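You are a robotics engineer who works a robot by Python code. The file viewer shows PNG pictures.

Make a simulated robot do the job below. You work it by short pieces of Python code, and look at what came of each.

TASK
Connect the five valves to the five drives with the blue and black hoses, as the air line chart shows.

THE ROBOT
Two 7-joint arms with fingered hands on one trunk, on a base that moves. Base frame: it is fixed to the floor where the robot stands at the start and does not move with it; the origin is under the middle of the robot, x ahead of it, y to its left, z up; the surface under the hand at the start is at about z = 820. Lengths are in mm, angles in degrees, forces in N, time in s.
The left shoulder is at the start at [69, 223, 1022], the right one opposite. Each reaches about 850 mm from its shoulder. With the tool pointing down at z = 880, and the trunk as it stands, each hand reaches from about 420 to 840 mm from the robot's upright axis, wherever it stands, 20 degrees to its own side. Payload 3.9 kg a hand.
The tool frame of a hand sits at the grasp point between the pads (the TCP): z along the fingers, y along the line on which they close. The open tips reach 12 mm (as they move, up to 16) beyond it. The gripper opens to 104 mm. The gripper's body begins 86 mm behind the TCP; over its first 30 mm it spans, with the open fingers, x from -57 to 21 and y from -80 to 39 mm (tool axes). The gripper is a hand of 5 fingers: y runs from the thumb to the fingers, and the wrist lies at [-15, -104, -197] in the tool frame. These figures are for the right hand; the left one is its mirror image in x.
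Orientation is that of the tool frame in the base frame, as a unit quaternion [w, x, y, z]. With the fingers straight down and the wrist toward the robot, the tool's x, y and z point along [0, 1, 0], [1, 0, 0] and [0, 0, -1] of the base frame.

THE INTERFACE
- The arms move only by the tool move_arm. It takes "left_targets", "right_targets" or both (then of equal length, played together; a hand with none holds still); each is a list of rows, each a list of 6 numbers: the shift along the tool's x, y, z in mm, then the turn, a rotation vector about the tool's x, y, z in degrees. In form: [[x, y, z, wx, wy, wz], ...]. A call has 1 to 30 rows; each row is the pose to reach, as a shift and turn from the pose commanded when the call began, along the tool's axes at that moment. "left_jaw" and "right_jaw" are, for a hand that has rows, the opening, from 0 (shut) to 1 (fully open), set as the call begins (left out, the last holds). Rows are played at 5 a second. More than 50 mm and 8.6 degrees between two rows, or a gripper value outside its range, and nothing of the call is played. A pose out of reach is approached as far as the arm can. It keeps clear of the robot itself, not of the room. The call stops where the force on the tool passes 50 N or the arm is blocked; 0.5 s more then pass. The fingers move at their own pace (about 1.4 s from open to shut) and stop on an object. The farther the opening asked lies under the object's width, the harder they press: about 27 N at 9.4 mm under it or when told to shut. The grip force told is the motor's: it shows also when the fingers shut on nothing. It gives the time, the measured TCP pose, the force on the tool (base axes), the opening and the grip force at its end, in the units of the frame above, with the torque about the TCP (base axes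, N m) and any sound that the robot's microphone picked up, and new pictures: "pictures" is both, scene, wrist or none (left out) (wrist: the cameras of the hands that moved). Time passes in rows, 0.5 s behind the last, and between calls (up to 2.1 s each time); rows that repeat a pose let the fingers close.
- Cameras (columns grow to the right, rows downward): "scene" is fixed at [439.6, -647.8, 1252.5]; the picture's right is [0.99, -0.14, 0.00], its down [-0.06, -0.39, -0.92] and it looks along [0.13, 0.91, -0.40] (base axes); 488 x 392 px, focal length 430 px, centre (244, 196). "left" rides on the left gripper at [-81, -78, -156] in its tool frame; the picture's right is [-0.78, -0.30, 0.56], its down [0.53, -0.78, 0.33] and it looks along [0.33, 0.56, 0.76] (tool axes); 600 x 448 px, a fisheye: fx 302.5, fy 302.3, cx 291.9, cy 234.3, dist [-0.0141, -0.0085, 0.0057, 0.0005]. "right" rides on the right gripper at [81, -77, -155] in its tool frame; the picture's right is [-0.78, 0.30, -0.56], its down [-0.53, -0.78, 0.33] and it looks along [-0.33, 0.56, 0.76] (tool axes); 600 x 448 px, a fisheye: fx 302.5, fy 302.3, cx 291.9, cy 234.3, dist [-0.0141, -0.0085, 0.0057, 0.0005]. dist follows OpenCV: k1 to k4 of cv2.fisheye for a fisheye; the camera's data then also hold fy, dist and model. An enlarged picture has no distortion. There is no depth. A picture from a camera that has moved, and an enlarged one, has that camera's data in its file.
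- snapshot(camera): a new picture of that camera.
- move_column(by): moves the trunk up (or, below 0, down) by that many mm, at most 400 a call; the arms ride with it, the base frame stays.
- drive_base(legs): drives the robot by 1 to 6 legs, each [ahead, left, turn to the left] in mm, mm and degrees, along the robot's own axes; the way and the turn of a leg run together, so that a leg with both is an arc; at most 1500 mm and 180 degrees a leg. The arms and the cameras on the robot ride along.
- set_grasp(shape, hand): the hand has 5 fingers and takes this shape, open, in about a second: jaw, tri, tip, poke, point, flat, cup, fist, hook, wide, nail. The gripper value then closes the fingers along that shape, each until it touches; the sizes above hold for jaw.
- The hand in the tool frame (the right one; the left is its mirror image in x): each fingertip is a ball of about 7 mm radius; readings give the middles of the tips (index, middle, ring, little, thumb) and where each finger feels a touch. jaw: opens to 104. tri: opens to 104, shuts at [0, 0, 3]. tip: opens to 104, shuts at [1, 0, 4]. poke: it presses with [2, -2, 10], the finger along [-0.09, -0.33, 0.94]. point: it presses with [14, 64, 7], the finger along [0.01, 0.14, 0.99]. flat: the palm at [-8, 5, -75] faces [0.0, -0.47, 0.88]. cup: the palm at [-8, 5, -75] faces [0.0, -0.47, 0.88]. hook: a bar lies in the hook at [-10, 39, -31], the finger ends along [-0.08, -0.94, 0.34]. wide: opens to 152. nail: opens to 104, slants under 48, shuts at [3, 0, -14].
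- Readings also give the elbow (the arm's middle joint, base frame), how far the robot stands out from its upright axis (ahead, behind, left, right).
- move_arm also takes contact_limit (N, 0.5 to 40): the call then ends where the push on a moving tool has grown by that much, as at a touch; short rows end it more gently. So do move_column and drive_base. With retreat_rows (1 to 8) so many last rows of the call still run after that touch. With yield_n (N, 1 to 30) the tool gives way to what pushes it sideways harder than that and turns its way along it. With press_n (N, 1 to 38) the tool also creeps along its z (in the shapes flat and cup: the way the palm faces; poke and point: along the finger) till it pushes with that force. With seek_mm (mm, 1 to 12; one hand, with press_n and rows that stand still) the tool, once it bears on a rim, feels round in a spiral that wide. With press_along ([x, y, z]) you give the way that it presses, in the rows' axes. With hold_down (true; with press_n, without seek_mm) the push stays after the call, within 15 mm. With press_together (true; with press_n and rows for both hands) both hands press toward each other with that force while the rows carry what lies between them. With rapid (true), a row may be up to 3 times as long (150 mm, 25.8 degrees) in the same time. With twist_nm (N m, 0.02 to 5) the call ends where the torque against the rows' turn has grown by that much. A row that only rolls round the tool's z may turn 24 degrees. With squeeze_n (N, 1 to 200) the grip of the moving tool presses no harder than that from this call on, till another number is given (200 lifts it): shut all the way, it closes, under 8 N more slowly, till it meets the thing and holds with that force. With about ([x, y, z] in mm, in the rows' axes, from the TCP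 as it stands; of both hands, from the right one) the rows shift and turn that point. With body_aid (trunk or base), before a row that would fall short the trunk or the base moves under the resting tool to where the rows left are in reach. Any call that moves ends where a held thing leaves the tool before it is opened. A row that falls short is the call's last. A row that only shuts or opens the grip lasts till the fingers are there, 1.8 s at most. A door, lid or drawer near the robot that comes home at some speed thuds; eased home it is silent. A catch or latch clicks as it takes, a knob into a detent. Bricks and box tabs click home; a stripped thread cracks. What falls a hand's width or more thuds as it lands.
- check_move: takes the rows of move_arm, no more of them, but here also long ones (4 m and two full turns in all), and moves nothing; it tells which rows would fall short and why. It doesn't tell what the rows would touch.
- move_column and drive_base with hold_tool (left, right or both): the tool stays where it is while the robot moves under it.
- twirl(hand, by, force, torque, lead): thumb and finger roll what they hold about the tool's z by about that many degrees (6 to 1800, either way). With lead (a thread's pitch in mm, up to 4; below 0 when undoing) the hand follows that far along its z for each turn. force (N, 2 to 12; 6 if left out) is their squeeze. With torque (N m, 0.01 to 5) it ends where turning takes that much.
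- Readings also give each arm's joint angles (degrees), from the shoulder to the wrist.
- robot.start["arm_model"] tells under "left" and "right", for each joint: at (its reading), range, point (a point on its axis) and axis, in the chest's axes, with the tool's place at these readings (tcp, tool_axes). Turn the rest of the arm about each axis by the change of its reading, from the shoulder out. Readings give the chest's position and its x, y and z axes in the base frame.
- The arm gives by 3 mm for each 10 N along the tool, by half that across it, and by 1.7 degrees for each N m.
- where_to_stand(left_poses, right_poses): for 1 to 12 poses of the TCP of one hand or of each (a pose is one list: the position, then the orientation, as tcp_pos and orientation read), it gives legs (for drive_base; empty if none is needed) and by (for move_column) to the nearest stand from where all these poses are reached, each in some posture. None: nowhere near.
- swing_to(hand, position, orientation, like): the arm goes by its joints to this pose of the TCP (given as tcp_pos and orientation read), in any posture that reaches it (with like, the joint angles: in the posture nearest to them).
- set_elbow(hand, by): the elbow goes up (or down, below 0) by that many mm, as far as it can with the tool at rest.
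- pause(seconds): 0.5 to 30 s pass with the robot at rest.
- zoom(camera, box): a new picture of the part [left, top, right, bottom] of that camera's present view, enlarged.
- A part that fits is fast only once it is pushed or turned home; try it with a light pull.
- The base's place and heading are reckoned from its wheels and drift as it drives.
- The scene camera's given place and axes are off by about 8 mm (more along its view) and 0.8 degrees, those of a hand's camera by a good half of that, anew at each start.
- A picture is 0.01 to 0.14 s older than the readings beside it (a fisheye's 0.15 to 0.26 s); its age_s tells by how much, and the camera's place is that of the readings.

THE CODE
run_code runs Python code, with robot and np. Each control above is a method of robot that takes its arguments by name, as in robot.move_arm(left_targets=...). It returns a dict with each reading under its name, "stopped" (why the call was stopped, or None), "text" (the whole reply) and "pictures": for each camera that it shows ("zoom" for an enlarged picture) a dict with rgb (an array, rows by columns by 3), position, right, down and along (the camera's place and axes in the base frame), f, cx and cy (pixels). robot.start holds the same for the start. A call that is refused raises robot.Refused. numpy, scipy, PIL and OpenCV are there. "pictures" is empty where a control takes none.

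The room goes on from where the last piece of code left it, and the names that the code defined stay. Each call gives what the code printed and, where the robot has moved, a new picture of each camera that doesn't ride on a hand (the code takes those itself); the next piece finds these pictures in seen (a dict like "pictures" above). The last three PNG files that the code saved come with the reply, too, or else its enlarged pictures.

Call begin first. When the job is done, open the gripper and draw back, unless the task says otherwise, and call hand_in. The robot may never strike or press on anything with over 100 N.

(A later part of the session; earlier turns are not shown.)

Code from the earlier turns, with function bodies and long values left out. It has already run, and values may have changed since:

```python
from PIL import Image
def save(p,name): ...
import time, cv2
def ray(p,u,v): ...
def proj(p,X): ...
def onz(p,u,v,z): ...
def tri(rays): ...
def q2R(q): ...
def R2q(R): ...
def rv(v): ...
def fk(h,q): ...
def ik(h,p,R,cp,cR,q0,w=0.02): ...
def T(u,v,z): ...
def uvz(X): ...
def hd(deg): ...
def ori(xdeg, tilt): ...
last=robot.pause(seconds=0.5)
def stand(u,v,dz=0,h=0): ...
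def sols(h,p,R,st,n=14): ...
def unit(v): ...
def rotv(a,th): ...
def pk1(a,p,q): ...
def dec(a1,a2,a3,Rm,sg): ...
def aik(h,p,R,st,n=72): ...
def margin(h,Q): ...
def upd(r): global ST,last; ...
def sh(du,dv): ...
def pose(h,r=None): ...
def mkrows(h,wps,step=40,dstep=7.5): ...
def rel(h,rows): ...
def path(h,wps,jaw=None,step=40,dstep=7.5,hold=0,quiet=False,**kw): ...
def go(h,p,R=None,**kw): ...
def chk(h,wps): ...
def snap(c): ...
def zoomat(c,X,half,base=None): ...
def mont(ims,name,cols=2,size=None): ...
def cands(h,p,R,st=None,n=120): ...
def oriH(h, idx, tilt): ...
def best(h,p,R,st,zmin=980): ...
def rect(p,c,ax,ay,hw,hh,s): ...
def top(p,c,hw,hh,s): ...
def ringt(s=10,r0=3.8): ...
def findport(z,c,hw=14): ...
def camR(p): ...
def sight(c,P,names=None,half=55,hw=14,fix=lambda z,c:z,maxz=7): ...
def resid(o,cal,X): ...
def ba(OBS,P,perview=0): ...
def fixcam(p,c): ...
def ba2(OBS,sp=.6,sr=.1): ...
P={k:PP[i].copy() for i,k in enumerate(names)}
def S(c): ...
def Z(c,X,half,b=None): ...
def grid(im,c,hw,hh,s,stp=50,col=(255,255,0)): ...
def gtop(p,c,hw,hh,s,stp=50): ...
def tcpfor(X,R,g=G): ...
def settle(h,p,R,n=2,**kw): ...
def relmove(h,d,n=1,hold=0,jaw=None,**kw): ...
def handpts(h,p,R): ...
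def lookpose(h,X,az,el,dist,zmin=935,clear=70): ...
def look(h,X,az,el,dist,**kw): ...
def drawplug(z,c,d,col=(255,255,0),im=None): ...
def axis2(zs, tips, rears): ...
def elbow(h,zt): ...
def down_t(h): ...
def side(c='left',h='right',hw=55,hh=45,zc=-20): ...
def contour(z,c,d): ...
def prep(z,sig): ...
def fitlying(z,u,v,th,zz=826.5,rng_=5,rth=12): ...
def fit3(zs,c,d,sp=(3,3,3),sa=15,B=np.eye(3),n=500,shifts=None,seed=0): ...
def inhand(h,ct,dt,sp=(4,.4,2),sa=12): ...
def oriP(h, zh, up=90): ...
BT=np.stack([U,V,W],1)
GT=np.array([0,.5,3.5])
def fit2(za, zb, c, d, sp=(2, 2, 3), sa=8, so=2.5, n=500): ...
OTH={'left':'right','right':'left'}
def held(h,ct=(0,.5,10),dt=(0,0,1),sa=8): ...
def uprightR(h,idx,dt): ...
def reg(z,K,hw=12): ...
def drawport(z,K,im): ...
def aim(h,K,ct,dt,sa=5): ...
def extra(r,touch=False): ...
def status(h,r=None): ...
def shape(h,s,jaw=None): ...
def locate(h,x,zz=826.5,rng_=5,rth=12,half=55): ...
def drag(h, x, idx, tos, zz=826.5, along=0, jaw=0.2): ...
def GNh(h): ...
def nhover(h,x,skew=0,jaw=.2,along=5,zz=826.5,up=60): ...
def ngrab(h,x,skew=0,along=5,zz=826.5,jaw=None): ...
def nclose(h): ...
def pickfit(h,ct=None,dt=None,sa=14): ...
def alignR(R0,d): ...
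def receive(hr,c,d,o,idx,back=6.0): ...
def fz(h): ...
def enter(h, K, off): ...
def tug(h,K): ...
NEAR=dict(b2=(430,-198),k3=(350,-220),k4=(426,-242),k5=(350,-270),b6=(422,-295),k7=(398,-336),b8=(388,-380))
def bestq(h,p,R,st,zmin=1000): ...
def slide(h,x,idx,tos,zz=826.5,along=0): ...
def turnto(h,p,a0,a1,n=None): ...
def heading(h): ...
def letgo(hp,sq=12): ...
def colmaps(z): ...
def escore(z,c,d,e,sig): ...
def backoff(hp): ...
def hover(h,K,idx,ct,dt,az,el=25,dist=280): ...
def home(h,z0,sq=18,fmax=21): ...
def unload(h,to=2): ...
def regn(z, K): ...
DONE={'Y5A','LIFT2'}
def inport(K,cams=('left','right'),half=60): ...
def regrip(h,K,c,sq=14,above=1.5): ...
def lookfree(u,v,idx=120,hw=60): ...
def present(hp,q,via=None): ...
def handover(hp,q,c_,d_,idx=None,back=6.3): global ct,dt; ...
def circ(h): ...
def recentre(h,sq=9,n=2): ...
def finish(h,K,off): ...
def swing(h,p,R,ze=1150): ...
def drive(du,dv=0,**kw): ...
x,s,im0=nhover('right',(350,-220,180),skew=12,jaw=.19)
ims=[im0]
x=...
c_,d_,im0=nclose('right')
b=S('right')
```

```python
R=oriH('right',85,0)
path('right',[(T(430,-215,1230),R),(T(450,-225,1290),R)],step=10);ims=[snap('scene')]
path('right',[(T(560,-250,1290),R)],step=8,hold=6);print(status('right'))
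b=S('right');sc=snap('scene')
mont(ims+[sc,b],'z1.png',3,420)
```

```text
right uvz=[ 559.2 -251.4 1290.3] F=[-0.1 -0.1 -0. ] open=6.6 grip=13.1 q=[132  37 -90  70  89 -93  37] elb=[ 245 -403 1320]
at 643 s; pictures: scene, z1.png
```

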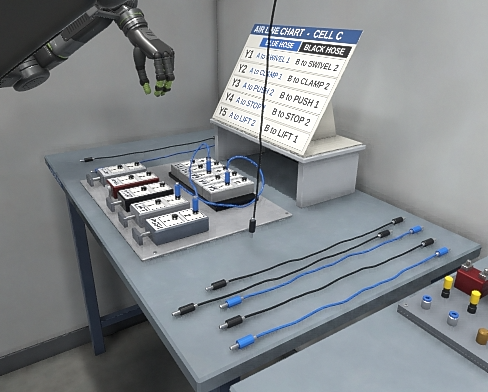

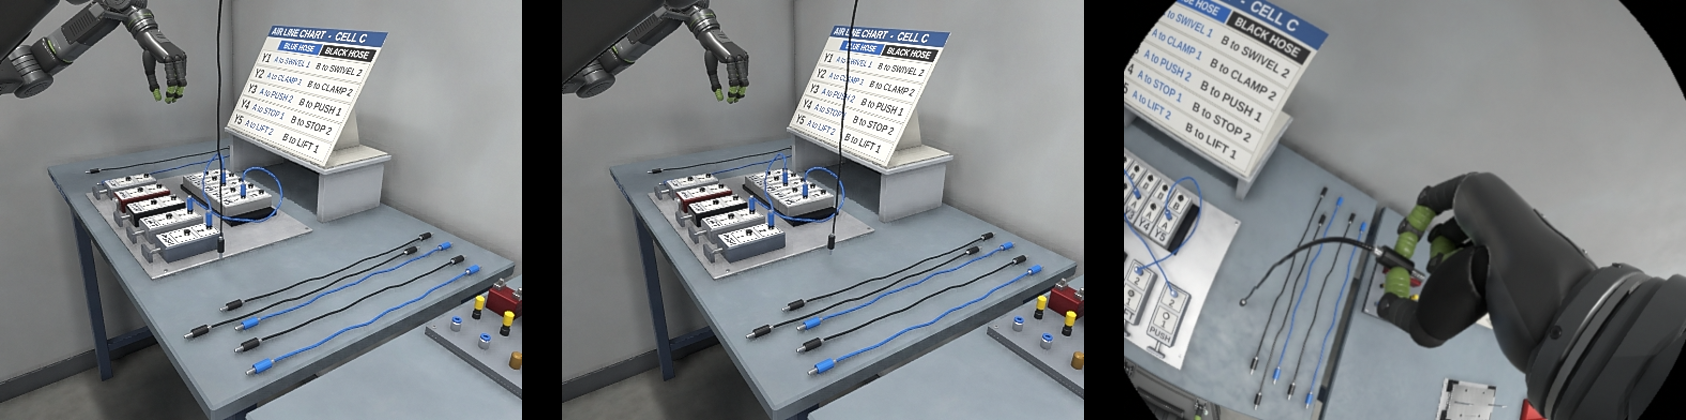

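```python
def present(hp,q,up=72):
    s=1 if hp=='right' else -1;p=pose(hp)[0];a=heading(hp);a=a-360 if (a>300 and s>0) else a;at=95 if s>0 else 265
    if s<0 and a<60:a+=360
    wps=[]
    if p[2]<880: wps.append((np.r_[p[:2],900],oriH(hp,a+(at-a)*.2,0)));m=(p+q)/2;m[2]=q[2]-5
    else: m=(p+q)/2;m[2]=max(p[2]-45,q[2])
    wps+=[(m,oriH(hp,at+(a-at)*.3,-30)),(q,oriP(hp,at,up))]
    path(hp,wps,step=20,dstep=6);print(status(hp))
    return not last['stopped']
X,e=tri([ray(sc,252.5,226),ray(b,127,321)]);print(uvz(X),e)
dz=X[2]-24.5-820
p0=pose('right')[0];sft=T(565,-195,0)-X;sft[2]=0
path('right',[(p0+sft,R)],step=6,hold=5)
path('right',[(p0+sft+T(0,0,-dz+3),R),(p0+sft+T(0,40,-dz-25),R),(p0+sft+T(-10,110,-dz-60),R)],step=7);print(status('right'))
ims=[snap('scene')]
q=T(520,60,1010);go('left',T(500,240,1090),oriH('left',200,0),jaw=.25)
present('right',q)
mont(ims+[snap('scene'),S('left')],'z1.png',3,420)
```

```text
[ 536.19 -173.12  881.13] [np.float64(0.982809752923208), np.float64(0.9828097529228873)]
right uvz=[ 578.2 -162.8 1195.8] F=[0.1 0.1 0.1] open=6.6 grip=12.8 q=[125  32 -94  81  85 -85  53] elb=[ 278 -381 1300]
right uvz=[ 520.9   61.3 1009.3] F=[ 0.8 -0.7 -0.2] open=6.6 grip=12.5 q=[ 70  37 -77 104  46 -19 106] elb=[ 285 -406 1046]
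at 658 s; pictures: scene, z1.png
```

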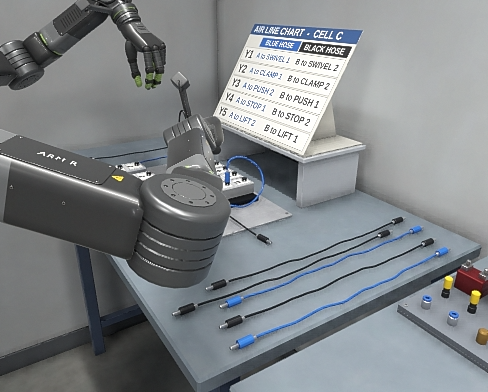

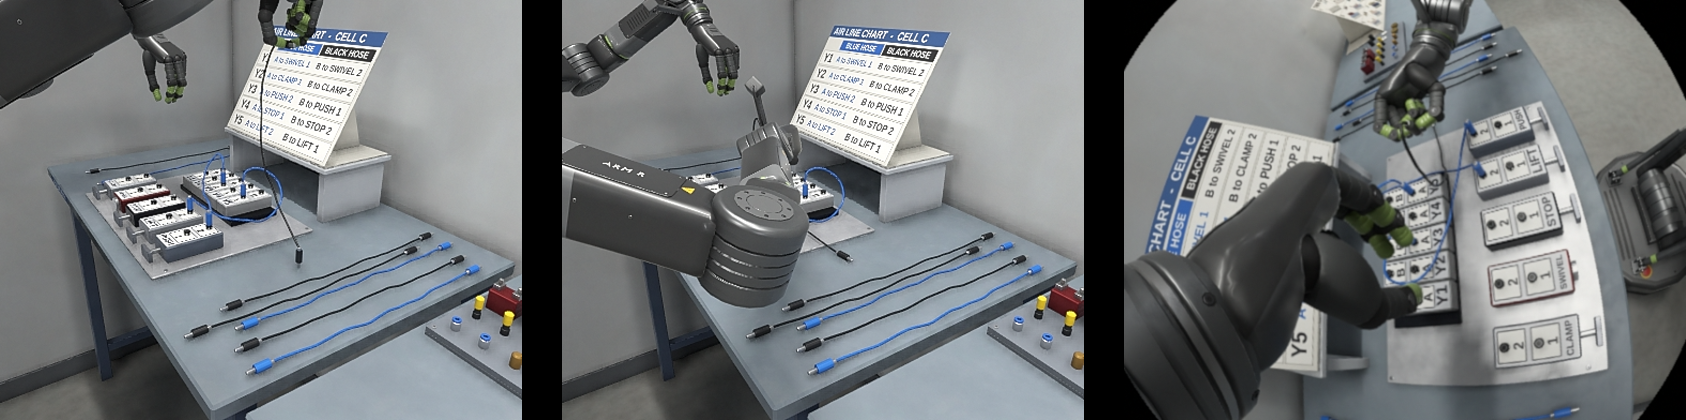

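```python
go('left',q+T(-15,125,70),oriH('left',200,0))
pct,pdt,c,d,o,ims=pickfit('right',np.array([6,-1,-11.]),np.array([-1.,0,0]))
mont(ims+[Z('left',c,110),Z('right',c+[0,0,20],130)],'z1.png',4,450)
```

```text
pick c [ 9.23 -0.4  -9.69] d [-1.    0.02 -0.  ] world [ 521.11   54.62 1021.13] [ 0.04 -0.3  -0.95] off [-0.11 -1.01  0.78] scores 0.56 0.52
at 660 s; pictures: scene, z1.png
```

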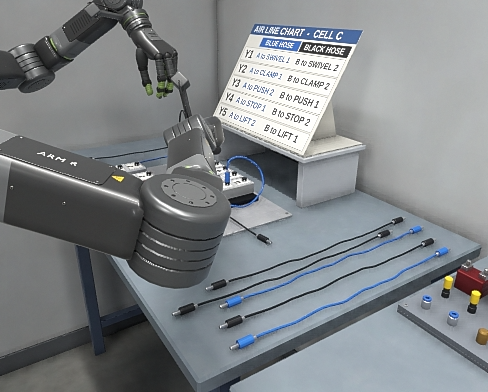

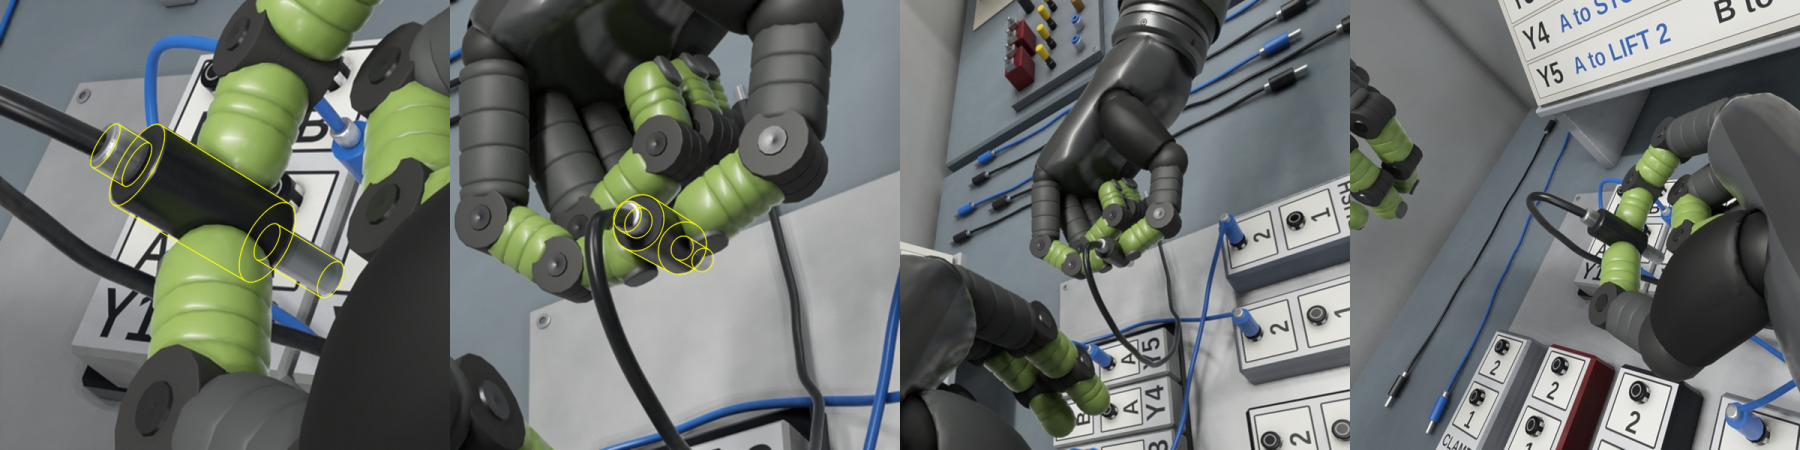

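```python
def receive(hr,c,d,o,idx,back=6.0,sidein=True):
    RL=alignR(oriH(hr,idx,0),d);cc=c+o;Xg=cc-back*d;ix=RL[:,0]*(1 if hr=='right' else -1);q=tcpfor(Xg,RL,GT)
    if sidein: path(hr,[(q-80*d+55*ix,RL),(q-24*d+55*ix,RL)],step=22,jaw=.25);path(hr,[(q-22*d,RL)],step=9,hold=1)
    else: path(hr,[(q-70*d,RL),(q-26*d,RL)],step=22,jaw=.25,hold=1)
    print(status(hr))
    pp,Rp=pose(OTH[hr]);zo=Z(OTH[hr],c,50);c1,d1,s1=fit3([zo],c,d,(.7,.7,.7),5,n=400)
    z=Z(hr,cc,50);c2,d2,s=fit3([z],cc,unit(d+d1),(2.5,2.5,.7),4,BT,n=1500);print('recv fit',uvz(c2-cc),uvz(d2),round(s,2),'picker view',uvz(d1),round(s1,2))
    im=drawplug(z,c2,d2)
    if s<.3 or np.linalg.norm(c2-cc)>6: print('POOR FIT');return False,[im,drawplug(zo,c1,d1)]
    Xg=c2-back*d2
    go(hr,tcpfor(Xg,RL,GT),RL,step=3,contact_limit=3.5)
    if last['stopped'] and np.linalg.norm(pose(hr)[0]-tcpfor(Xg,RL,GT))>2.5: print(status(hr),extra(last,True));return False,[im,Z(hr,cc,50)]
    relmove(hr,[0,0,0],1,hold=6,jaw=0,squeeze_n=9)
    c3,r=recentre(hr);print(status(hr),extra(last,True))
    return bool(abs(c3[0])<2.2 and 10<r<13.3),[im,Z(hr,cc,50)]
ok,ims=receive('left',c,d,o,195,6.5);print(ok)
if ok:
    ct,dt,i2=letgo('right');ims+=i2;print(circ('left'))
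mont(ims,'z1.png',4,420)
```

```text
left uvz=[ 521.7   64.6 1052.7] F=[-0.1  0.1 -0.9] open=23.4 grip=0.1 q=[ 73  35 -48  91  99 -71 -27] elb=[ 294  399 1070]
recv fit [-0.07 -2.81  0.11] [ 0.04 -0.31 -0.95] 0.5 picker view [ 0.02 -0.33 -0.94] 0.58
  circ [1.  0.7] 11.4 2.3
left uvz=[ 519.8   53.8 1032.5] F=[-0.4 -0.2  0.7] open=2.3 grip=7.0 q=[ 71  34 -49  92  97 -69 -26] elb=[ 294  396 1056] left_touch: [[-6.9, 2.7, 6.4], [8.8, 6.6, 8.0], -, -, [0.5, -5.8, 4.4]] | right_touch: [[5.8, 5.7, -15.0], -, -, -, [5.2, -7.4, -14.9]]
True
left uvz=[ 519.6   53.8 1032.1] F=[-0.1 -0.1  0.3] open=2.9 grip=8.2 q=[ 71  35 -49  92  97 -69 -26] elb=[ 294  396 1056] left_touch: [[-6.5, 4.3, 7.8], [5.2, 6.9, 4.9], -, -, [-0.3, -2.7, 3.0]] | right_touch: [[10.2, 13.1, -19.4], -, -, -, -]
left uvz=[ 519.5   53.5 1032. ] F=[ 0.1 -0.1  0.1] open=0.6 grip=11.5 q=[ 71  35 -49  92  97 -69 -26] elb=[ 294  396 1056] left_touch: [[-5.4, 3.0, 6.6], [5.6, 7.5, 4.4], -, -, [0.1, -0.2, 2.8]]
held c [-1.63  2.52  6.17] d [ 0.04 -0.18  0.98] tip [-0.65 -1.99 30.23] off [ 1.86 -3.03 -3.17] scores 0.31 0.52
(array([1.87, 4.89]), np.float64(10.427059555598726))
at 676 s; pictures: scene, z1.png
```

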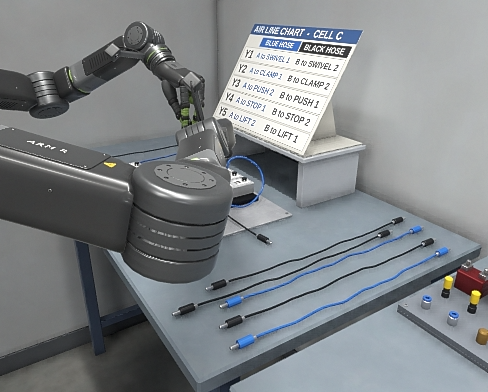

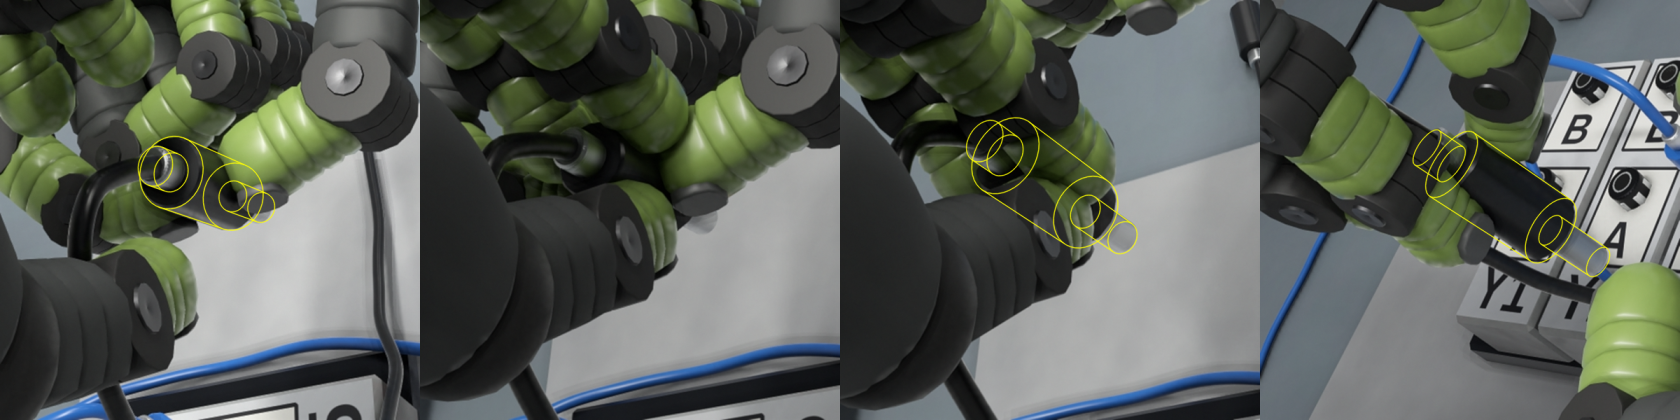

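```python
relmove('left',[0,0,0],1,hold=2,jaw=0,squeeze_n=7);print(circ('left'),last['left_fingertips'])
def backoff(hp):
    s=1 if hp=='right' else -1;p=uvz(pose(hp)[0])
    path(hp,[(T(p[0]-40,p[1]-s*80,p[2]+20),oriP(hp,95*s,45)),(T(p[0]-50,p[1]-s*150,1040),oriH(hp,105*s,-15))],step=25);elbow(hp,1130);print(status(hp))
ct,dt,ims=held('left',np.r_[circ('left')[0]*[.8,.8],8],(0,-.12,1),sa=8)
backoff('right')
def hover(h,K,idx,ct,dt,az,el=25,dist=280,frm=None,low=10):
    RL=uprightR(h,idx,dt);tip=ct+24.5*dt;p,R0=pose(h)
    q=P[K]-RL@tip;f=np.zeros(3) if frm is None else frm;m=q+f+[0,0,100];m[2]=max(m[2],min(p[2],1020))
    path(h,[(m,RL),(q+f+[0,0,55],RL)],step=16)
    if frm is None: go(h,q+[0,0,18],RL,step=6,contact_limit=4,hold=1)
    else: path(h,[(q+f+[0,0,low],RL),(q+[0,0,low+2],RL),(q+[0,0,16],RL)],step=6,contact_limit=4,hold=1)
    print(status(h),circ(h))
    look(OTH[h],P[K]+[0,0,10],az,el,dist)
    return aim(h,K,ct,dt,sa=6)
K='Y5B'
off,d,ct2,dt2,ims=hover('left',K,215,ct,dt,255,frm=T(0,40,0));print(ct2,dt2)
mont([S('left'),S('right')]+ims,'z1.png',2,450)
```

```text
(array([0.04, 4.36]), np.float64(10.839236414564912)) [[-9.6, -0.6, 3.2], [8.9, 10.6, 4.3], [25.1, -4.3, -66.5], [37.3, -5.8, -70.7], [-1.3, -6.4, 2.0]]
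held c [-0.89  3.26  7.65] d [ 0.03 -0.19  0.98] tip [-0.15 -1.5  31.67] off [ 1.12 -2.2  -2.39] scores 0.29 0.54
right uvz=[ 473.9 -126.5 1040.2] F=[-0.1  0.4  0.3] open=27.6 grip=0.1 q=[ 86  52 -66 117  74 -74  55] elb=[ 248 -469 1129]
left uvz=[656.4  49.2 925.8] F=[ 0.5 -0.1 -0.5] open=0.0 grip=6.8 q=[ 72  20 -57  61  81 -58 -26] elb=[ 334  319 1048] (array([2.49, 2.89]), np.float64(10.029557745346883))
right uvz=[496.  -38.5 981.1] F=[-0.1 -0.6 -1.3] open=27.6 grip=0.1 q=[ 67  40 -63  86 125 -72 139] elb=[ 273 -419 1044]
aim tip off [ 0.8   1.41 17.38] own [-0.12  1.79 17.38] tilt [-1.43 -0.74] port [-0.22 -1.58] [-3.93 -6.22] sc 0.96 0.93 0.23 0.52
[-0.93  3.96  7.52] [-0.   -0.19  0.98]
at 693 s; pictures: scene, z1.png
```

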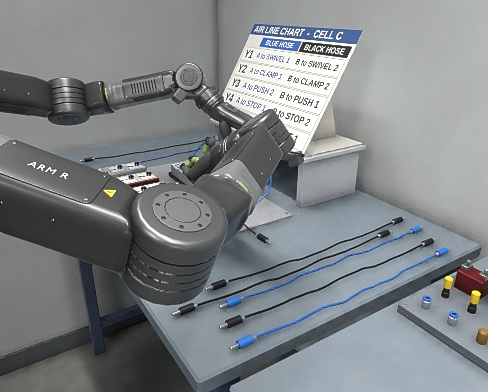

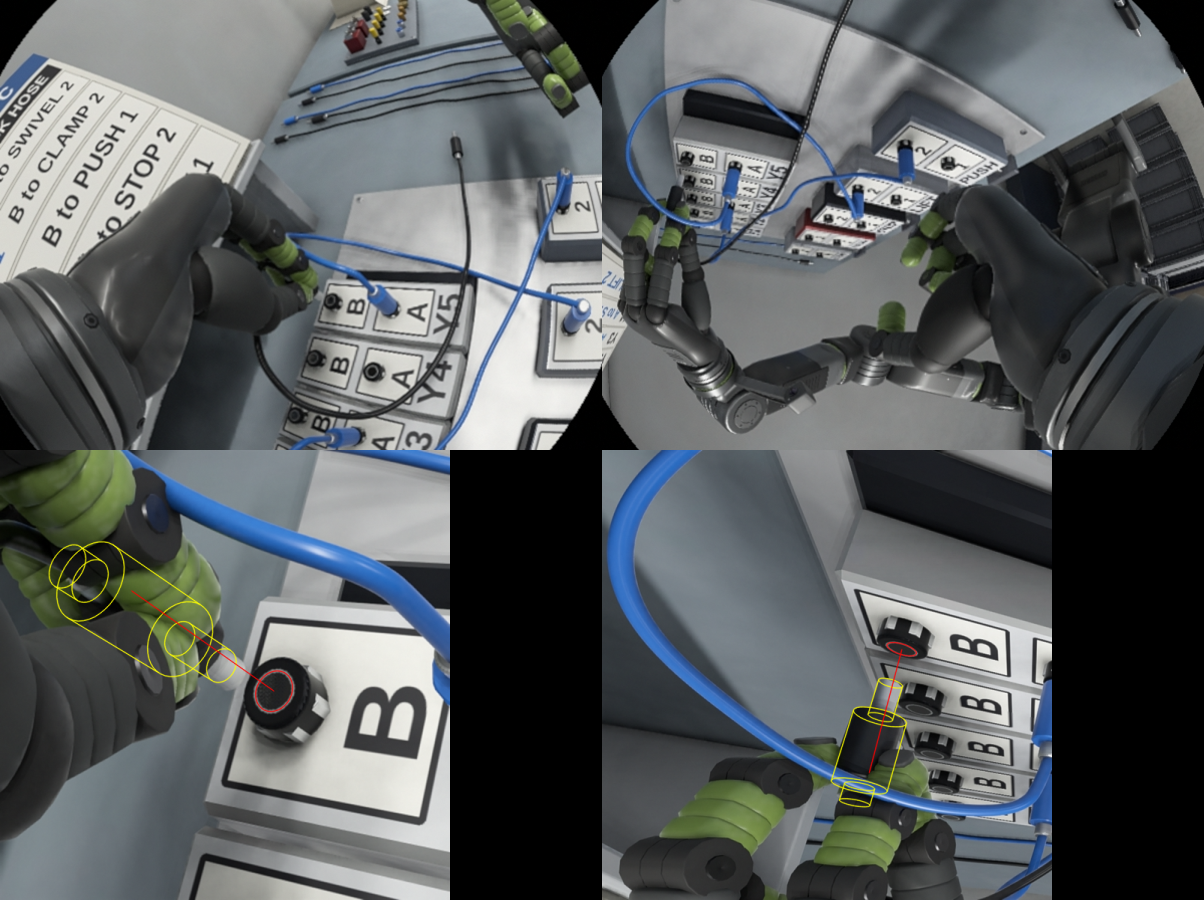

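```python
def finish(h,K,off,sq0=10):
    relmove(h,[0,0,0],1,jaw=0,squeeze_n=sq0)
    z0,dep=enter(h,K,off);X=P[K]+[0,0,12];ims=[Z(OTH[h],X,50)];ok=False
    if dep>3:
        ok=home(h,z0,sq=14,fmax=18);print('snap',ok)
    if ok: ims.append(tug(h,K));DONE.add(K)
    else: ims+=[Z(OTH[h],X,50),Z(h,X,50)]
    return ok,z0,ims
off[2]=16
ok,z0,ims=finish('left',K,off,8)
mont(ims+[S('right')],'z1.png',4,450)
```

```text
dep -0.9 [ 0.3 -0.3  2.3] 0.0 7.6
  dep 0.6 [-0.7  0.2  3.6] 0.0 8.2
  dep 4.4 [-0.1 -0.1  3.6] 0.0 8.0
  dep 5.1 [-0.7  0.8  5.9] 0.0 8.7
  dep 9.6 [-2.   3.1  3.9] 0.0 13.8
  dep 9.7 [-2.7  3.9  6.4] 0.0 14.0
  dep 12.4 [-1.8  2.4  6.4] 0.0 13.8
  dep 13.6 [-1.8  2.8  8. ] 0.0 13.9
  dep 16.3 [-1.1  3.4  6.2] 0.0 14.6
  dep 17.9 [-0.7  3.6  6.1] 0.0 14.0
snap False
at 704 s; pictures: scene
```

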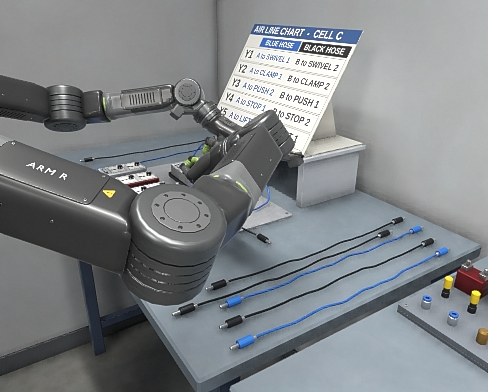

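```python
def mont(ims,name='z1.png',cols=2,size=None):
    ims=[i['rgb'] if isinstance(i,dict) else i for i in ims]
    if size: ims=[cv2.resize(i,(int(i.shape[1]*size/i.shape[0]),size),interpolation=cv2.INTER_AREA if size<i.shape[0] else cv2.INTER_CUBIC) for i in ims]
    rows=[ims[i:i+cols] for i in range(0,len(ims),cols)];Wd=max(sum(i.shape[1] for i in r) for r in rows);H=sum(max(i.shape[0] for i in r) for r in rows)
    M=np.zeros((H,Wd,3),np.uint8);y=0
    for r in rows:
        x_=0
        for i in r: M[y:y+i.shape[0],x_:x_+i.shape[1]]=i;x_+=i.shape[1]
        y+=max(i.shape[0] for i in r)
    if Wd>1800: M=cv2.resize(M,None,fx=1800/Wd,fy=1800/Wd,interpolation=cv2.INTER_AREA)
    Image.fromarray(M).save(name)
print(last['left_fingertips'],extra(last,True))
mont(ims,'z1.png',3,480)
```

```text
[[-7.2, -3.3, 1.4], [9.8, 4.6, 3.2], [25.1, -4.3, -66.5], [37.3, -5.8, -70.7], [0.7, 0.3, -0.2]] left_touch: [[-5.6, 13.3, -13.9], [3.4, 18.1, -6.5], -, -, -]
at 704 s; pictures: z1.png
```

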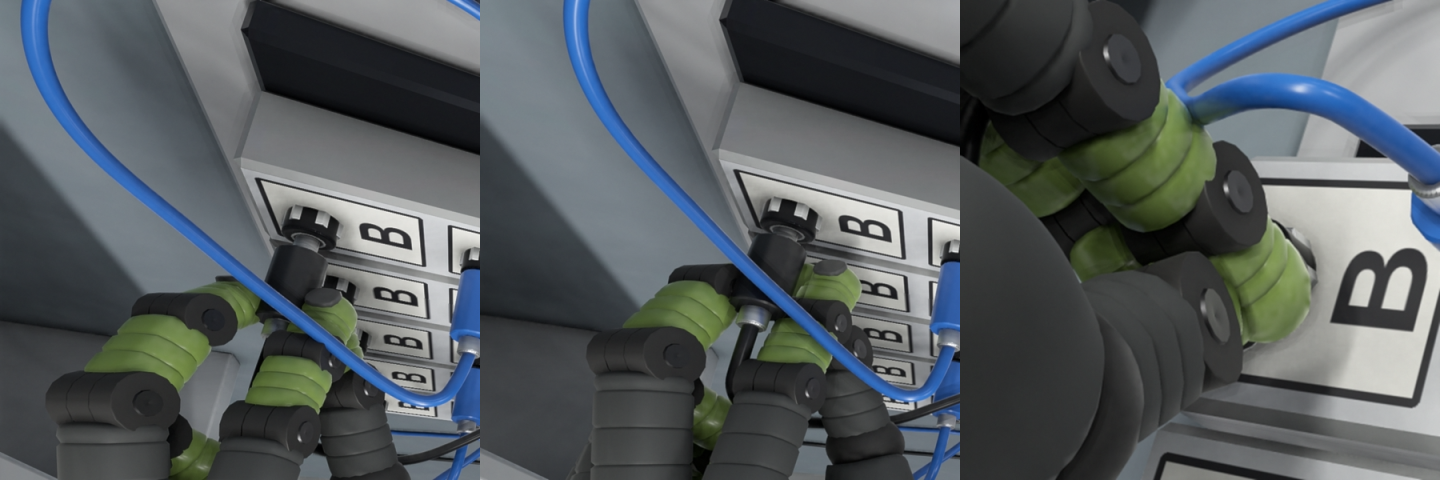

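```python
Rm=pose('left')[1];yv=Rm[:,1].copy();yv[2]=0
relmove('left',-3*yv+[0,0,2.5],3,hold=2,jaw=0,squeeze_n=3);print(status('left'),extra(last,True))
relmove('left',-5*yv,3,hold=2);print(status('left'),extra(last,True))
ims=[Z('right',P[K]+[0,0,18],50)]
if abs(fz('left')).max()<2:
    relmove('left',[0,0,28],7,contact_limit=3);print(status('left'),extra(last,True))
ims+=[Z('right',P[K]+[0,0,25],60)]
mont(ims,'z1.png',3,480)
```

```text
left uvz=[653.1  55.7 889.7] F=[2.2 1.5 0.9] open=0.0 grip=3.4 q=[ 69  21 -58  62  82 -54 -28] elb=[ 318  329 1031] left_touch: [-, [4.4, 9.9, -1.1], -, -, -]
left uvz=[649.7  59.3 888.6] F=[3.1 1.2 1.1] open=0.0 grip=3.2 q=[ 69  22 -58  63  82 -55 -28] elb=[ 317  332 1032] left_touch: [-, [3.6, 20.8, -6.1], -, -, -]
at 706 s; pictures: scene, z1.png
```

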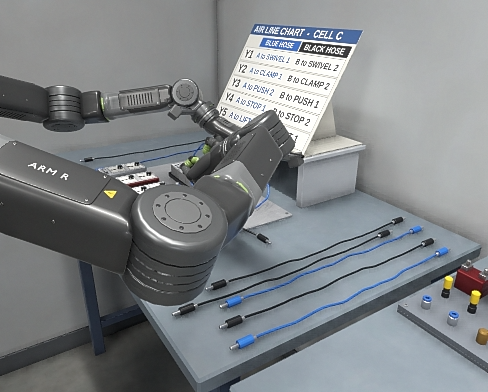

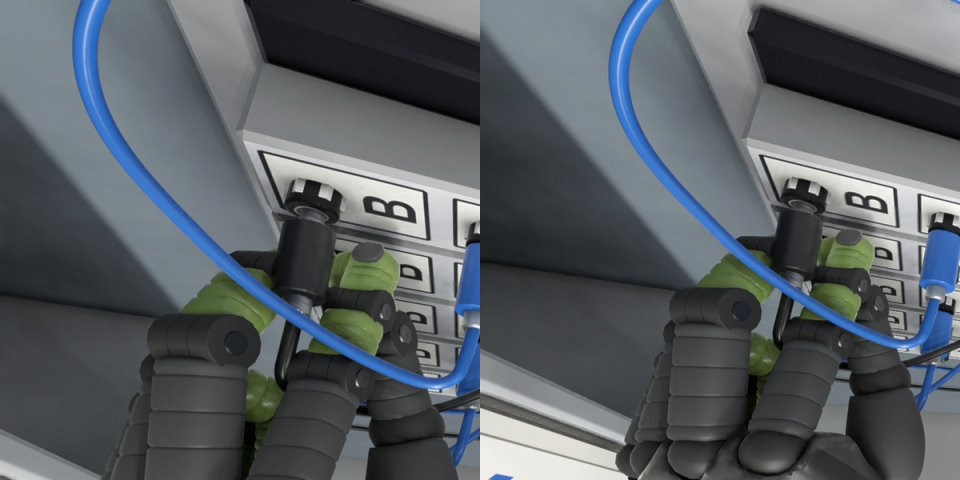

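```python
for i in range(4):
    f=fz('left');
    if np.linalg.norm(f[:2])<.8: break
    relmove('left',T(*(unit(f[:2])*2.5),0)-1.5*yv,2,hold=2);print(status('left'),extra(last,True))
ims=[Z('right',P[K]+[0,0,18],50)]
if abs(fz('left')).max()<1.5:
    relmove('left',[0,0,30],8,contact_limit=3);print(status('left'),extra(last,True))
ims+=[Z('right',P[K]+[0,0,25],60),Z('left',P[K]+[0,0,25],60)]
mont(ims,'z1.png',3,480)
```

```text
left uvz=[651.   59.7 888.6] F=[ 0.3 -0.3  0.1] open=0.0 grip=3.2 q=[ 69  22 -58  62  82 -55 -29] elb=[ 317  332 1032] left_touch: [-, [2.1, 20.9, -6.3], -, -, -]
   >> stopped in row 7 (left hand): the held thing left the tool; the commanded pose is now the measured one
left uvz=[651.2  60.8 908.1] F=[ 0.4 -0.7 -0.4] open=0.0 grip=3.4 q=[ 70  22 -57  63  82 -56 -28] elb=[ 319  330 1038] STOP stopped in row 7 (left hand): the held thing left the tool; the commanded pose is now the measured one
at 709 s; pictures: scene, z1.png
```

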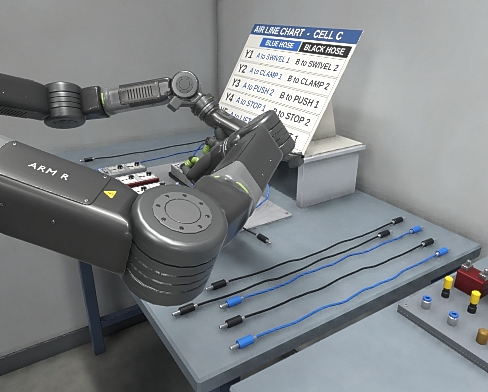

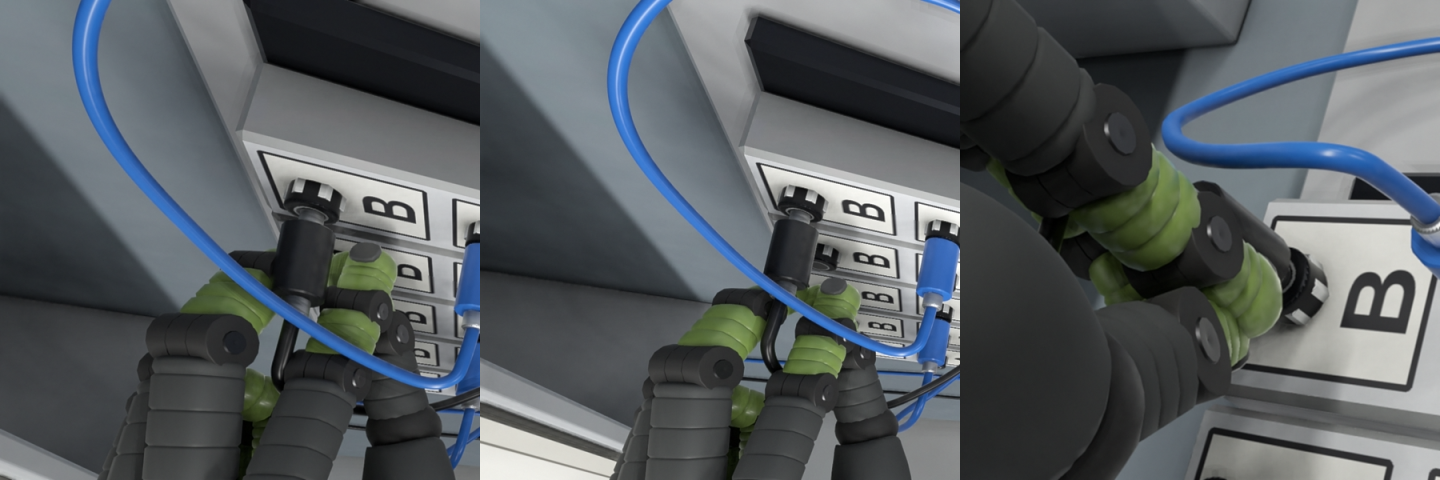

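```python
relmove('left',[0,0,18],5,contact_limit=3)
relmove('left',[0,0,0],1,hold=4,jaw=.24);print(status('left'))
Rn=oriH('left',215,0);go('left',tcpfor(P[K]+[0,0,45],Rn,GT),Rn,step=4,dstep=4,contact_limit=3,hold=1);print(status('left'))
c,d,xx,ims=inport(K)
mont(ims,'z1.png',3,550)
```

```text
left uvz=[649.1  60.7 924.9] F=[ 0.2  0.1 -0.1] open=23.7 grip=0.1 q=[ 72  23 -57  64  82 -58 -26] elb=[ 324  335 1047]
left uvz=[661.6  46.1 926.9] F=[ 0.1  0.9 -0.7] open=23.7 grip=0.0 q=[ 79  14 -62  51  78 -66 -25] elb=[ 350  282 1082]
inport tilt(tip dir) u,v, gap, off [-4.1 -1.3  1.5  0.4 -0.3] 0.51
at 715 s; pictures: scene, z1.png
```

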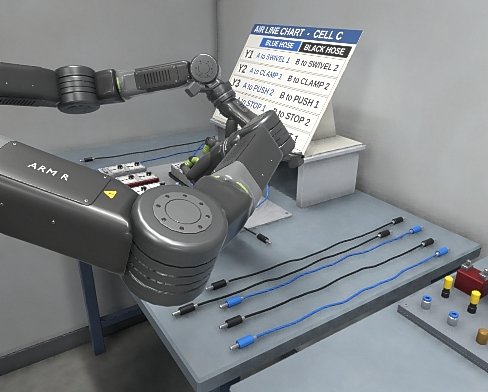

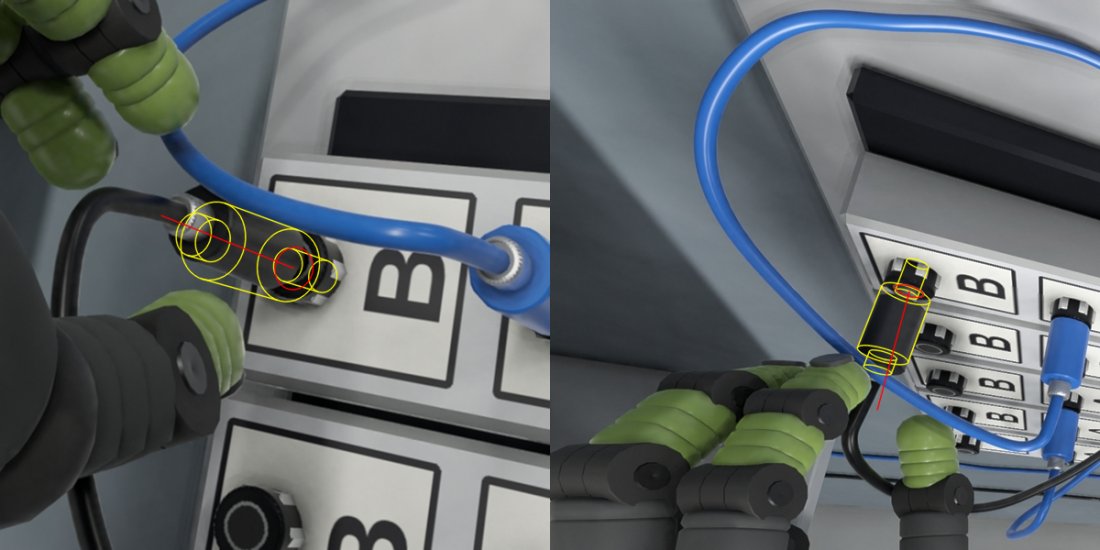

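```python
z=Z('left',P[K]+[0,0,12],60);zr_,oa=regn(z,K);print(oa)
Xc=onz(z,183*600/550,208*600/550,912.5);print(uvz(Xc),uvz(P[K]))
oa=np.zeros(3) if oa is None else oa
cu=P[K]+oa+(Xc-P[K]-oa)*.5;cu[2]=897
go('left',tcpfor(cu,Rn,GT),Rn,step=3,contact_limit=3.5);print(status('left'),extra(last,True))
relmove('left',[0,0,0],1,hold=6,jaw=0,squeeze_n=8);recentre('left',8);print(status('left'),extra(last,True))
X=P[K]+[0,0,15];ims=[Z('right',X,50),Z('left',X,50)]
mont(ims,'z1.png',3,480)
```

```text
None
[662.64  41.78 912.5 ] [659.67  44.83 877.72]
left uvz=[660.8  43.1 900.6] F=[-0.1  0.1  0.5] open=23.7 grip=0.1 q=[ 77  13 -62  51  78 -64 -26] elb=[ 343  278 1070] 
  circ [0.3 0.5] 11.4 0.1
left uvz=[659.9  42.8 901.2] F=[-0.3 -1.4  1.2] open=0.1 grip=7.8 q=[ 77  13 -62  50  78 -64 -26] elb=[ 345  279 1070] left_touch: [[-4.6, 3.2, 5.7], [5.6, 5.2, 4.8], -, -, [1.1, -6.9, 2.6]]
at 719 s; pictures: scene, z1.png
```

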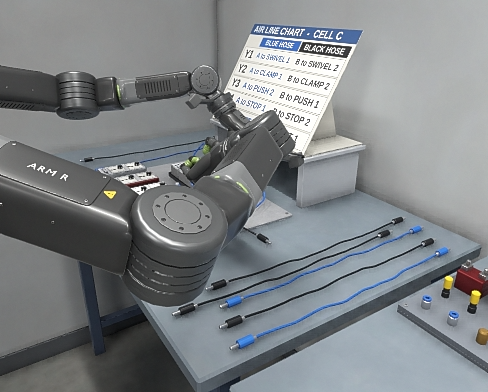

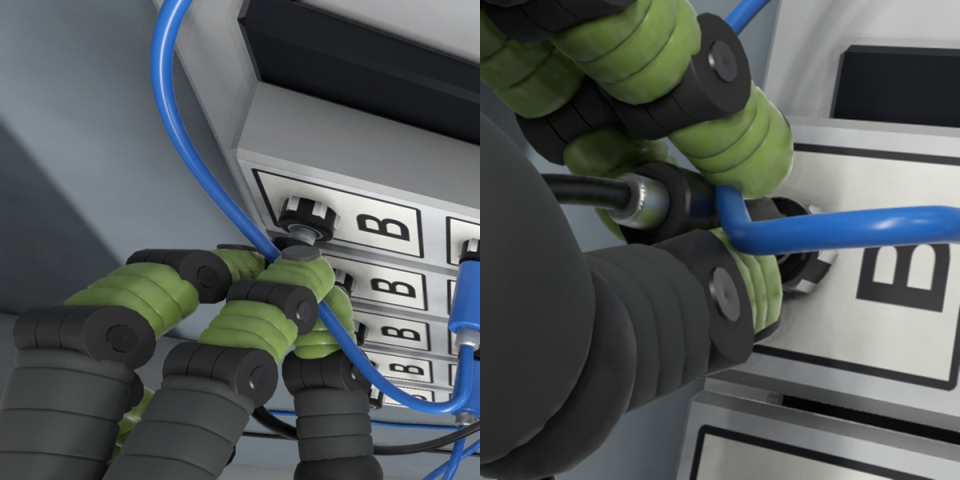

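```python
z0=pose('left')[0][2]+7
ok=home('left',z0,sq=12,fmax=18);print(ok,last['left_fingertips'])
ims=[Z('right',X,50),Z('left',X,50)]
if ok: ims.append(tug('left',K));DONE.add(K)
mont(ims,'z1.png',3,480)
```

```text
dep 7.8 [-1.3 -0.8  5.4] 0.1 12.2
  dep 8.2 [-2.5  0.3  8.8] 0.1 11.5
  dep 8.7 [-1.4  0.6 11.6] 0.1 11.5
  dep 9.0 [-1.3  0.4 13. ] 0.2 11.8
  dep 9.6 [-0.3 -0.2 12.9] 0.2 12.0
  dep 10.0 [-1.   0.7 13.5] 0.2 11.3
   >> heard: snap
  dep 14.6 [ 0.  -0.1 12.5] 0.2 11.6
True [[-9.4, 2.5, 4.4], [8.7, 8.2, 5.2], [25.5, -4.6, -65.9], [37.1, -6.8, -71.4], [0.0, -10.0, 3.0]]
tug [-1.3  0.1 -2.5] rise 6.7 0.0
left uvz=[ 657.    42.  1003.3] F=[-0.5  0.3  0.7] open=23.2 grip=0.0 q=[ 87  14 -60  52  80 -73 -22] elb=[ 351  283 1118]
at 734 s; pictures: scene, z1.png
```

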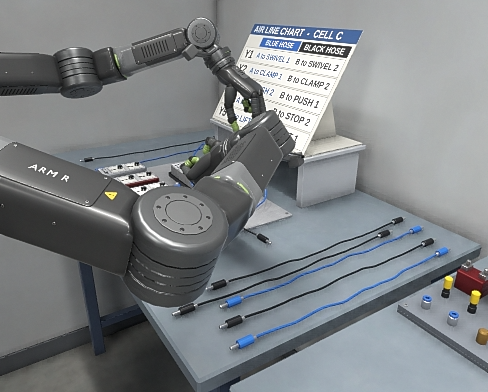

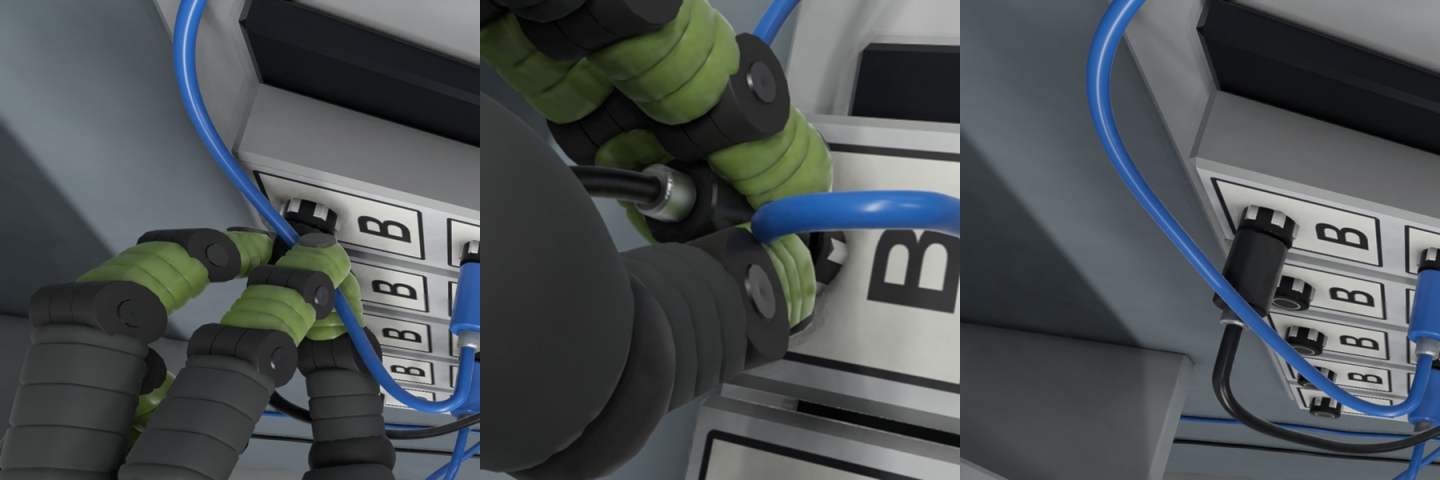

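```python
go('left',T(500,230,1080),oriH('left',205,0))
p,Rm=pose('right');go('right',p+T(-20,-80,60),Rm);
go('right',T(500,-170,1040),oriH('right',100,0));print(status('right'))
ims=lookfree(565,-170,100)
mont(ims,'z1.png',2,550)
```

```text
right uvz=[ 501.  -167.5 1041.1] F=[-0.3  0.6  0.6] open=27.6 grip=0.1 q=[ 89  48 -68 114  65 -86  52] elb=[ 268 -455 1144]
right uvz=[ 617.3 -207.2  930.5] F=[0.2 0.  0.4] open=27.6 grip=0.1 q=[ 89  44 -88  88  64 -59  41] elb=[ 283 -436 1135]
at 746 s; pictures: scene, z1.png
```

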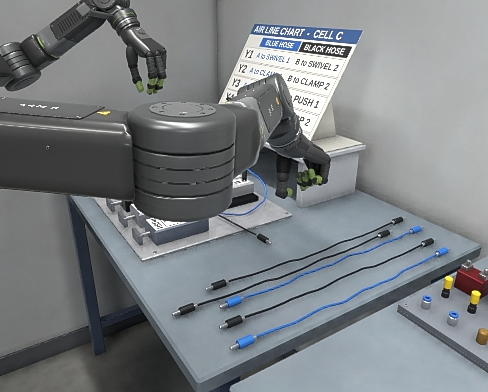

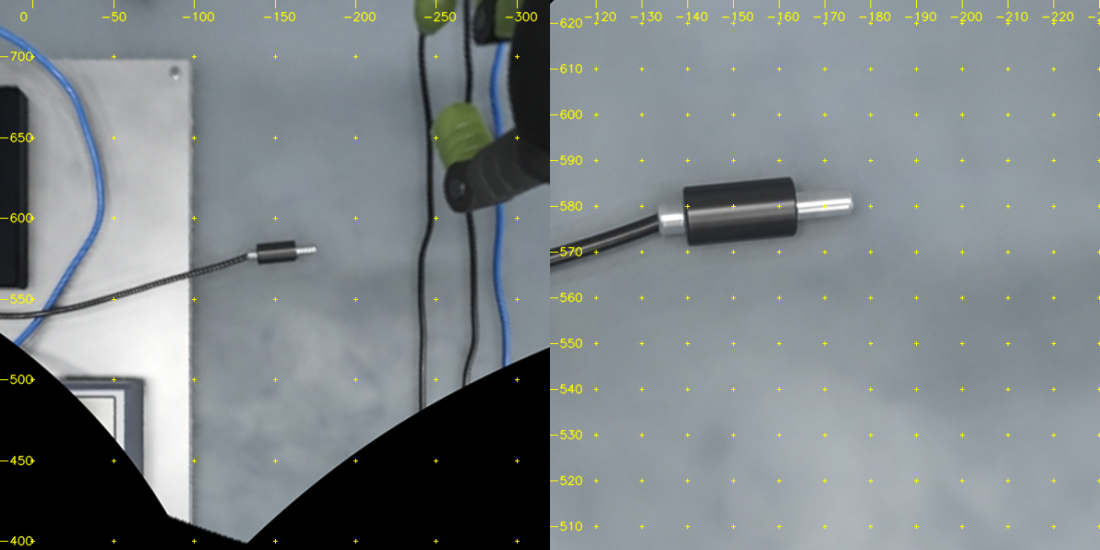

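```python
def letgo(hp,sq=8):
    hr=OTH[hp];p,Rm=pose(hp)
    relmove(hp,T(0,0,-2),1,hold=3,jaw=.16)
    relmove(hp,T(0,0,-2),1,hold=2,jaw=.26)
    relmove(hp,-40*Rm[:,2]+[0,0,-6],4)
    relmove(hr,[0,0,0],1,hold=2,jaw=0,squeeze_n=sq);cc,r=circ(hr);print(status(hr),extra(last,True),'circ',cc.round(1),round(r,1))
    return held(hr,(cc[0]*.7,cc[1]*.8,9),(0,-.1,1))
def handover(hp,q,c_,d_,idx=None,back=6.5,sidein=True):
    hr=OTH[hp];s=1 if hp=='right' else -1;idx=idx or (182 if s>0 else 178)
    go(hr,q+T(-15,s*125,70),oriH(hr,180+20*s,0),jaw=.25)
    pct,pdt,c,d,o,ims=pickfit(hp,np.array([8.*s,-.7,-11]),np.array([-1.*s,0,0]),sa=10)
    if d[2]>-.88 or np.linalg.norm(o)>6: print('plug tilted or fits differ');return False,ims
    ok,i2=receive(hr,c,d,o,idx,back,sidein);ims=ims[:1]+i2
    if not ok: return False,ims
    global ct,dt
    ct,dt,i3=letgo(hp);return True,ims+i3
def pickup(h,x,skew=0,jaw=.21,along=6,zz=826.5):
    x,s,im0=nhover(h,x,skew=skew,jaw=jaw,along=along,zz=zz)
    if s<.33: return None,None,[im0]
    x,z0=ngrab(h,x,skew=skew,along=along,zz=zz)
    if pose(h)[0][2]>zz-11.7:
        relmove(h,[0,0,0],1,hold=4,press_n=3.5);print(status(h))
        if pose(h)[0][2]>zz-11.2: print('too high');return None,None,[im0,Z(h,T(x[0],x[1],zz),55)]
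    c_,d_,im=nclose(h)
    return c_,d_,[z0,im]
c_,d_,ims=pickup('right',(579,-151,274));q=T(520,-10,1015)
if c_ is not None and present('right',q):
    ok,i2=handover('right',q,c_,d_,sidein=False);ims+=i2;print(ok)
mont(ims,'z1.png',4,380)
```

```text
right uvz=[ 580.4 -161.1  834.1] F=[ 0.4 -0.2  0.7] open=21.8 grip=0.0 q=[ 81  39 -94  93  46 -59  64] elb=[ 291 -414 1094]
plug [ 581.  -152.2  275.4] score 0.56
plug [ 578.3 -151.3  277.1] score 0.54
   >> stopped in row 11 (right hand): contact
right uvz=[ 581.4 -158.8  814.5] F=[-0.1 -0.4  1.8] open=21.6 grip=0.2 q=[ 79  39 -94  92  44 -56  63] elb=[ 294 -413 1085] STOP right_touch: [[6.4, 13.0, -7.4], -, -, -, -] | stopped in row 11 (right hand): contact
right uvz=[ 582.6 -160.9  812.8] F=[ 0.5 -0.5  2.9] open=8.5 grip=4.9 q=[ 78  39 -94  92  44 -56  63] elb=[ 290 -413 1082] right_touch: [[4.8, 8.0, -11.5], -, -, -, [4.1, -7.2, -15.0]]
right uvz=[ 582.6 -159.7  820.5] F=[ 0.3  0.  -0.4] open=6.9 grip=12.7 q=[ 79  39 -94  92  45 -57  63] elb=[ 294 -415 1089] right_touch: [[2.5, 4.9, -13.3], -, -, -, [3.5, -7.6, -15.7]]
inhand [  5.5   -1.52 -10.94] [-0.99  0.13  0.01] 0.47
right uvz=[ 520.2   -9.6 1015.7] F=[-0.4  0.1  0. ] open=6.8 grip=13.0 q=[ 66  47 -70 107  75 -18  76] elb=[ 249 -451 1046]
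pick c [  5.65   1.19 -11.71] d [-0.99  0.13  0.02] world [ 521.38  -19.56 1026.42] [ 0.15 -0.27 -0.95] off [ 0.05 -0.46  0.42] scores 0.57 0.33
left uvz=[ 517.8  -11.1 1058.7] F=[-0.2 -0.1 -0.1] open=26.3 grip=0.2 q=[ 76  24 -50  89  94 -72 -35] elb=[ 329  344 1073]
recv fit [ 1.99 -1.47  0.13] [ 0.19 -0.31 -0.93] 0.52 picker view [ 0.15 -0.3  -0.94] 0.5
  circ [-2.3  1.4] 11.5 7.3
  circ [-1.8  2.6] 12.0 5.9
  circ [-1.3  1. ] 12.3 5.6
left uvz=[ 517.3  -18.5 1036.6] F=[ 0.8 -0.5  0.7] open=5.6 grip=6.4 q=[ 74  24 -52  89  93 -69 -35] elb=[ 325  344 1063] left_touch: [[-10.2, 8.7, 7.3], [4.6, 5.3, 5.0], -, -, [-0.3, -4.8, 3.3]] | right_touch: [[3.3, 4.4, -13.4], -, -, -, [4.0, -7.9, -16.1]]
left uvz=[ 519.   -20.4 1034.8] F=[-0.1  0.1  0.1] open=5.6 grip=5.5 q=[ 74  24 -52  89  93 -69 -35] elb=[ 323  342 1062] left_touch: [[-3.3, 5.5, 3.5], [5.5, 5.0, 4.0], -, -, [-0.6, -5.5, 3.2]] circ [-0.4  0.8] 11.4
held c [-0.64 -0.69  9.24] d [-0.05 -0.05  1.  ] tip [-1.76 -1.93 33.68] off [-1.43  0.82  0.31] scores 0.47 0.47
True
at 786 s; pictures: scene, z1.png
```

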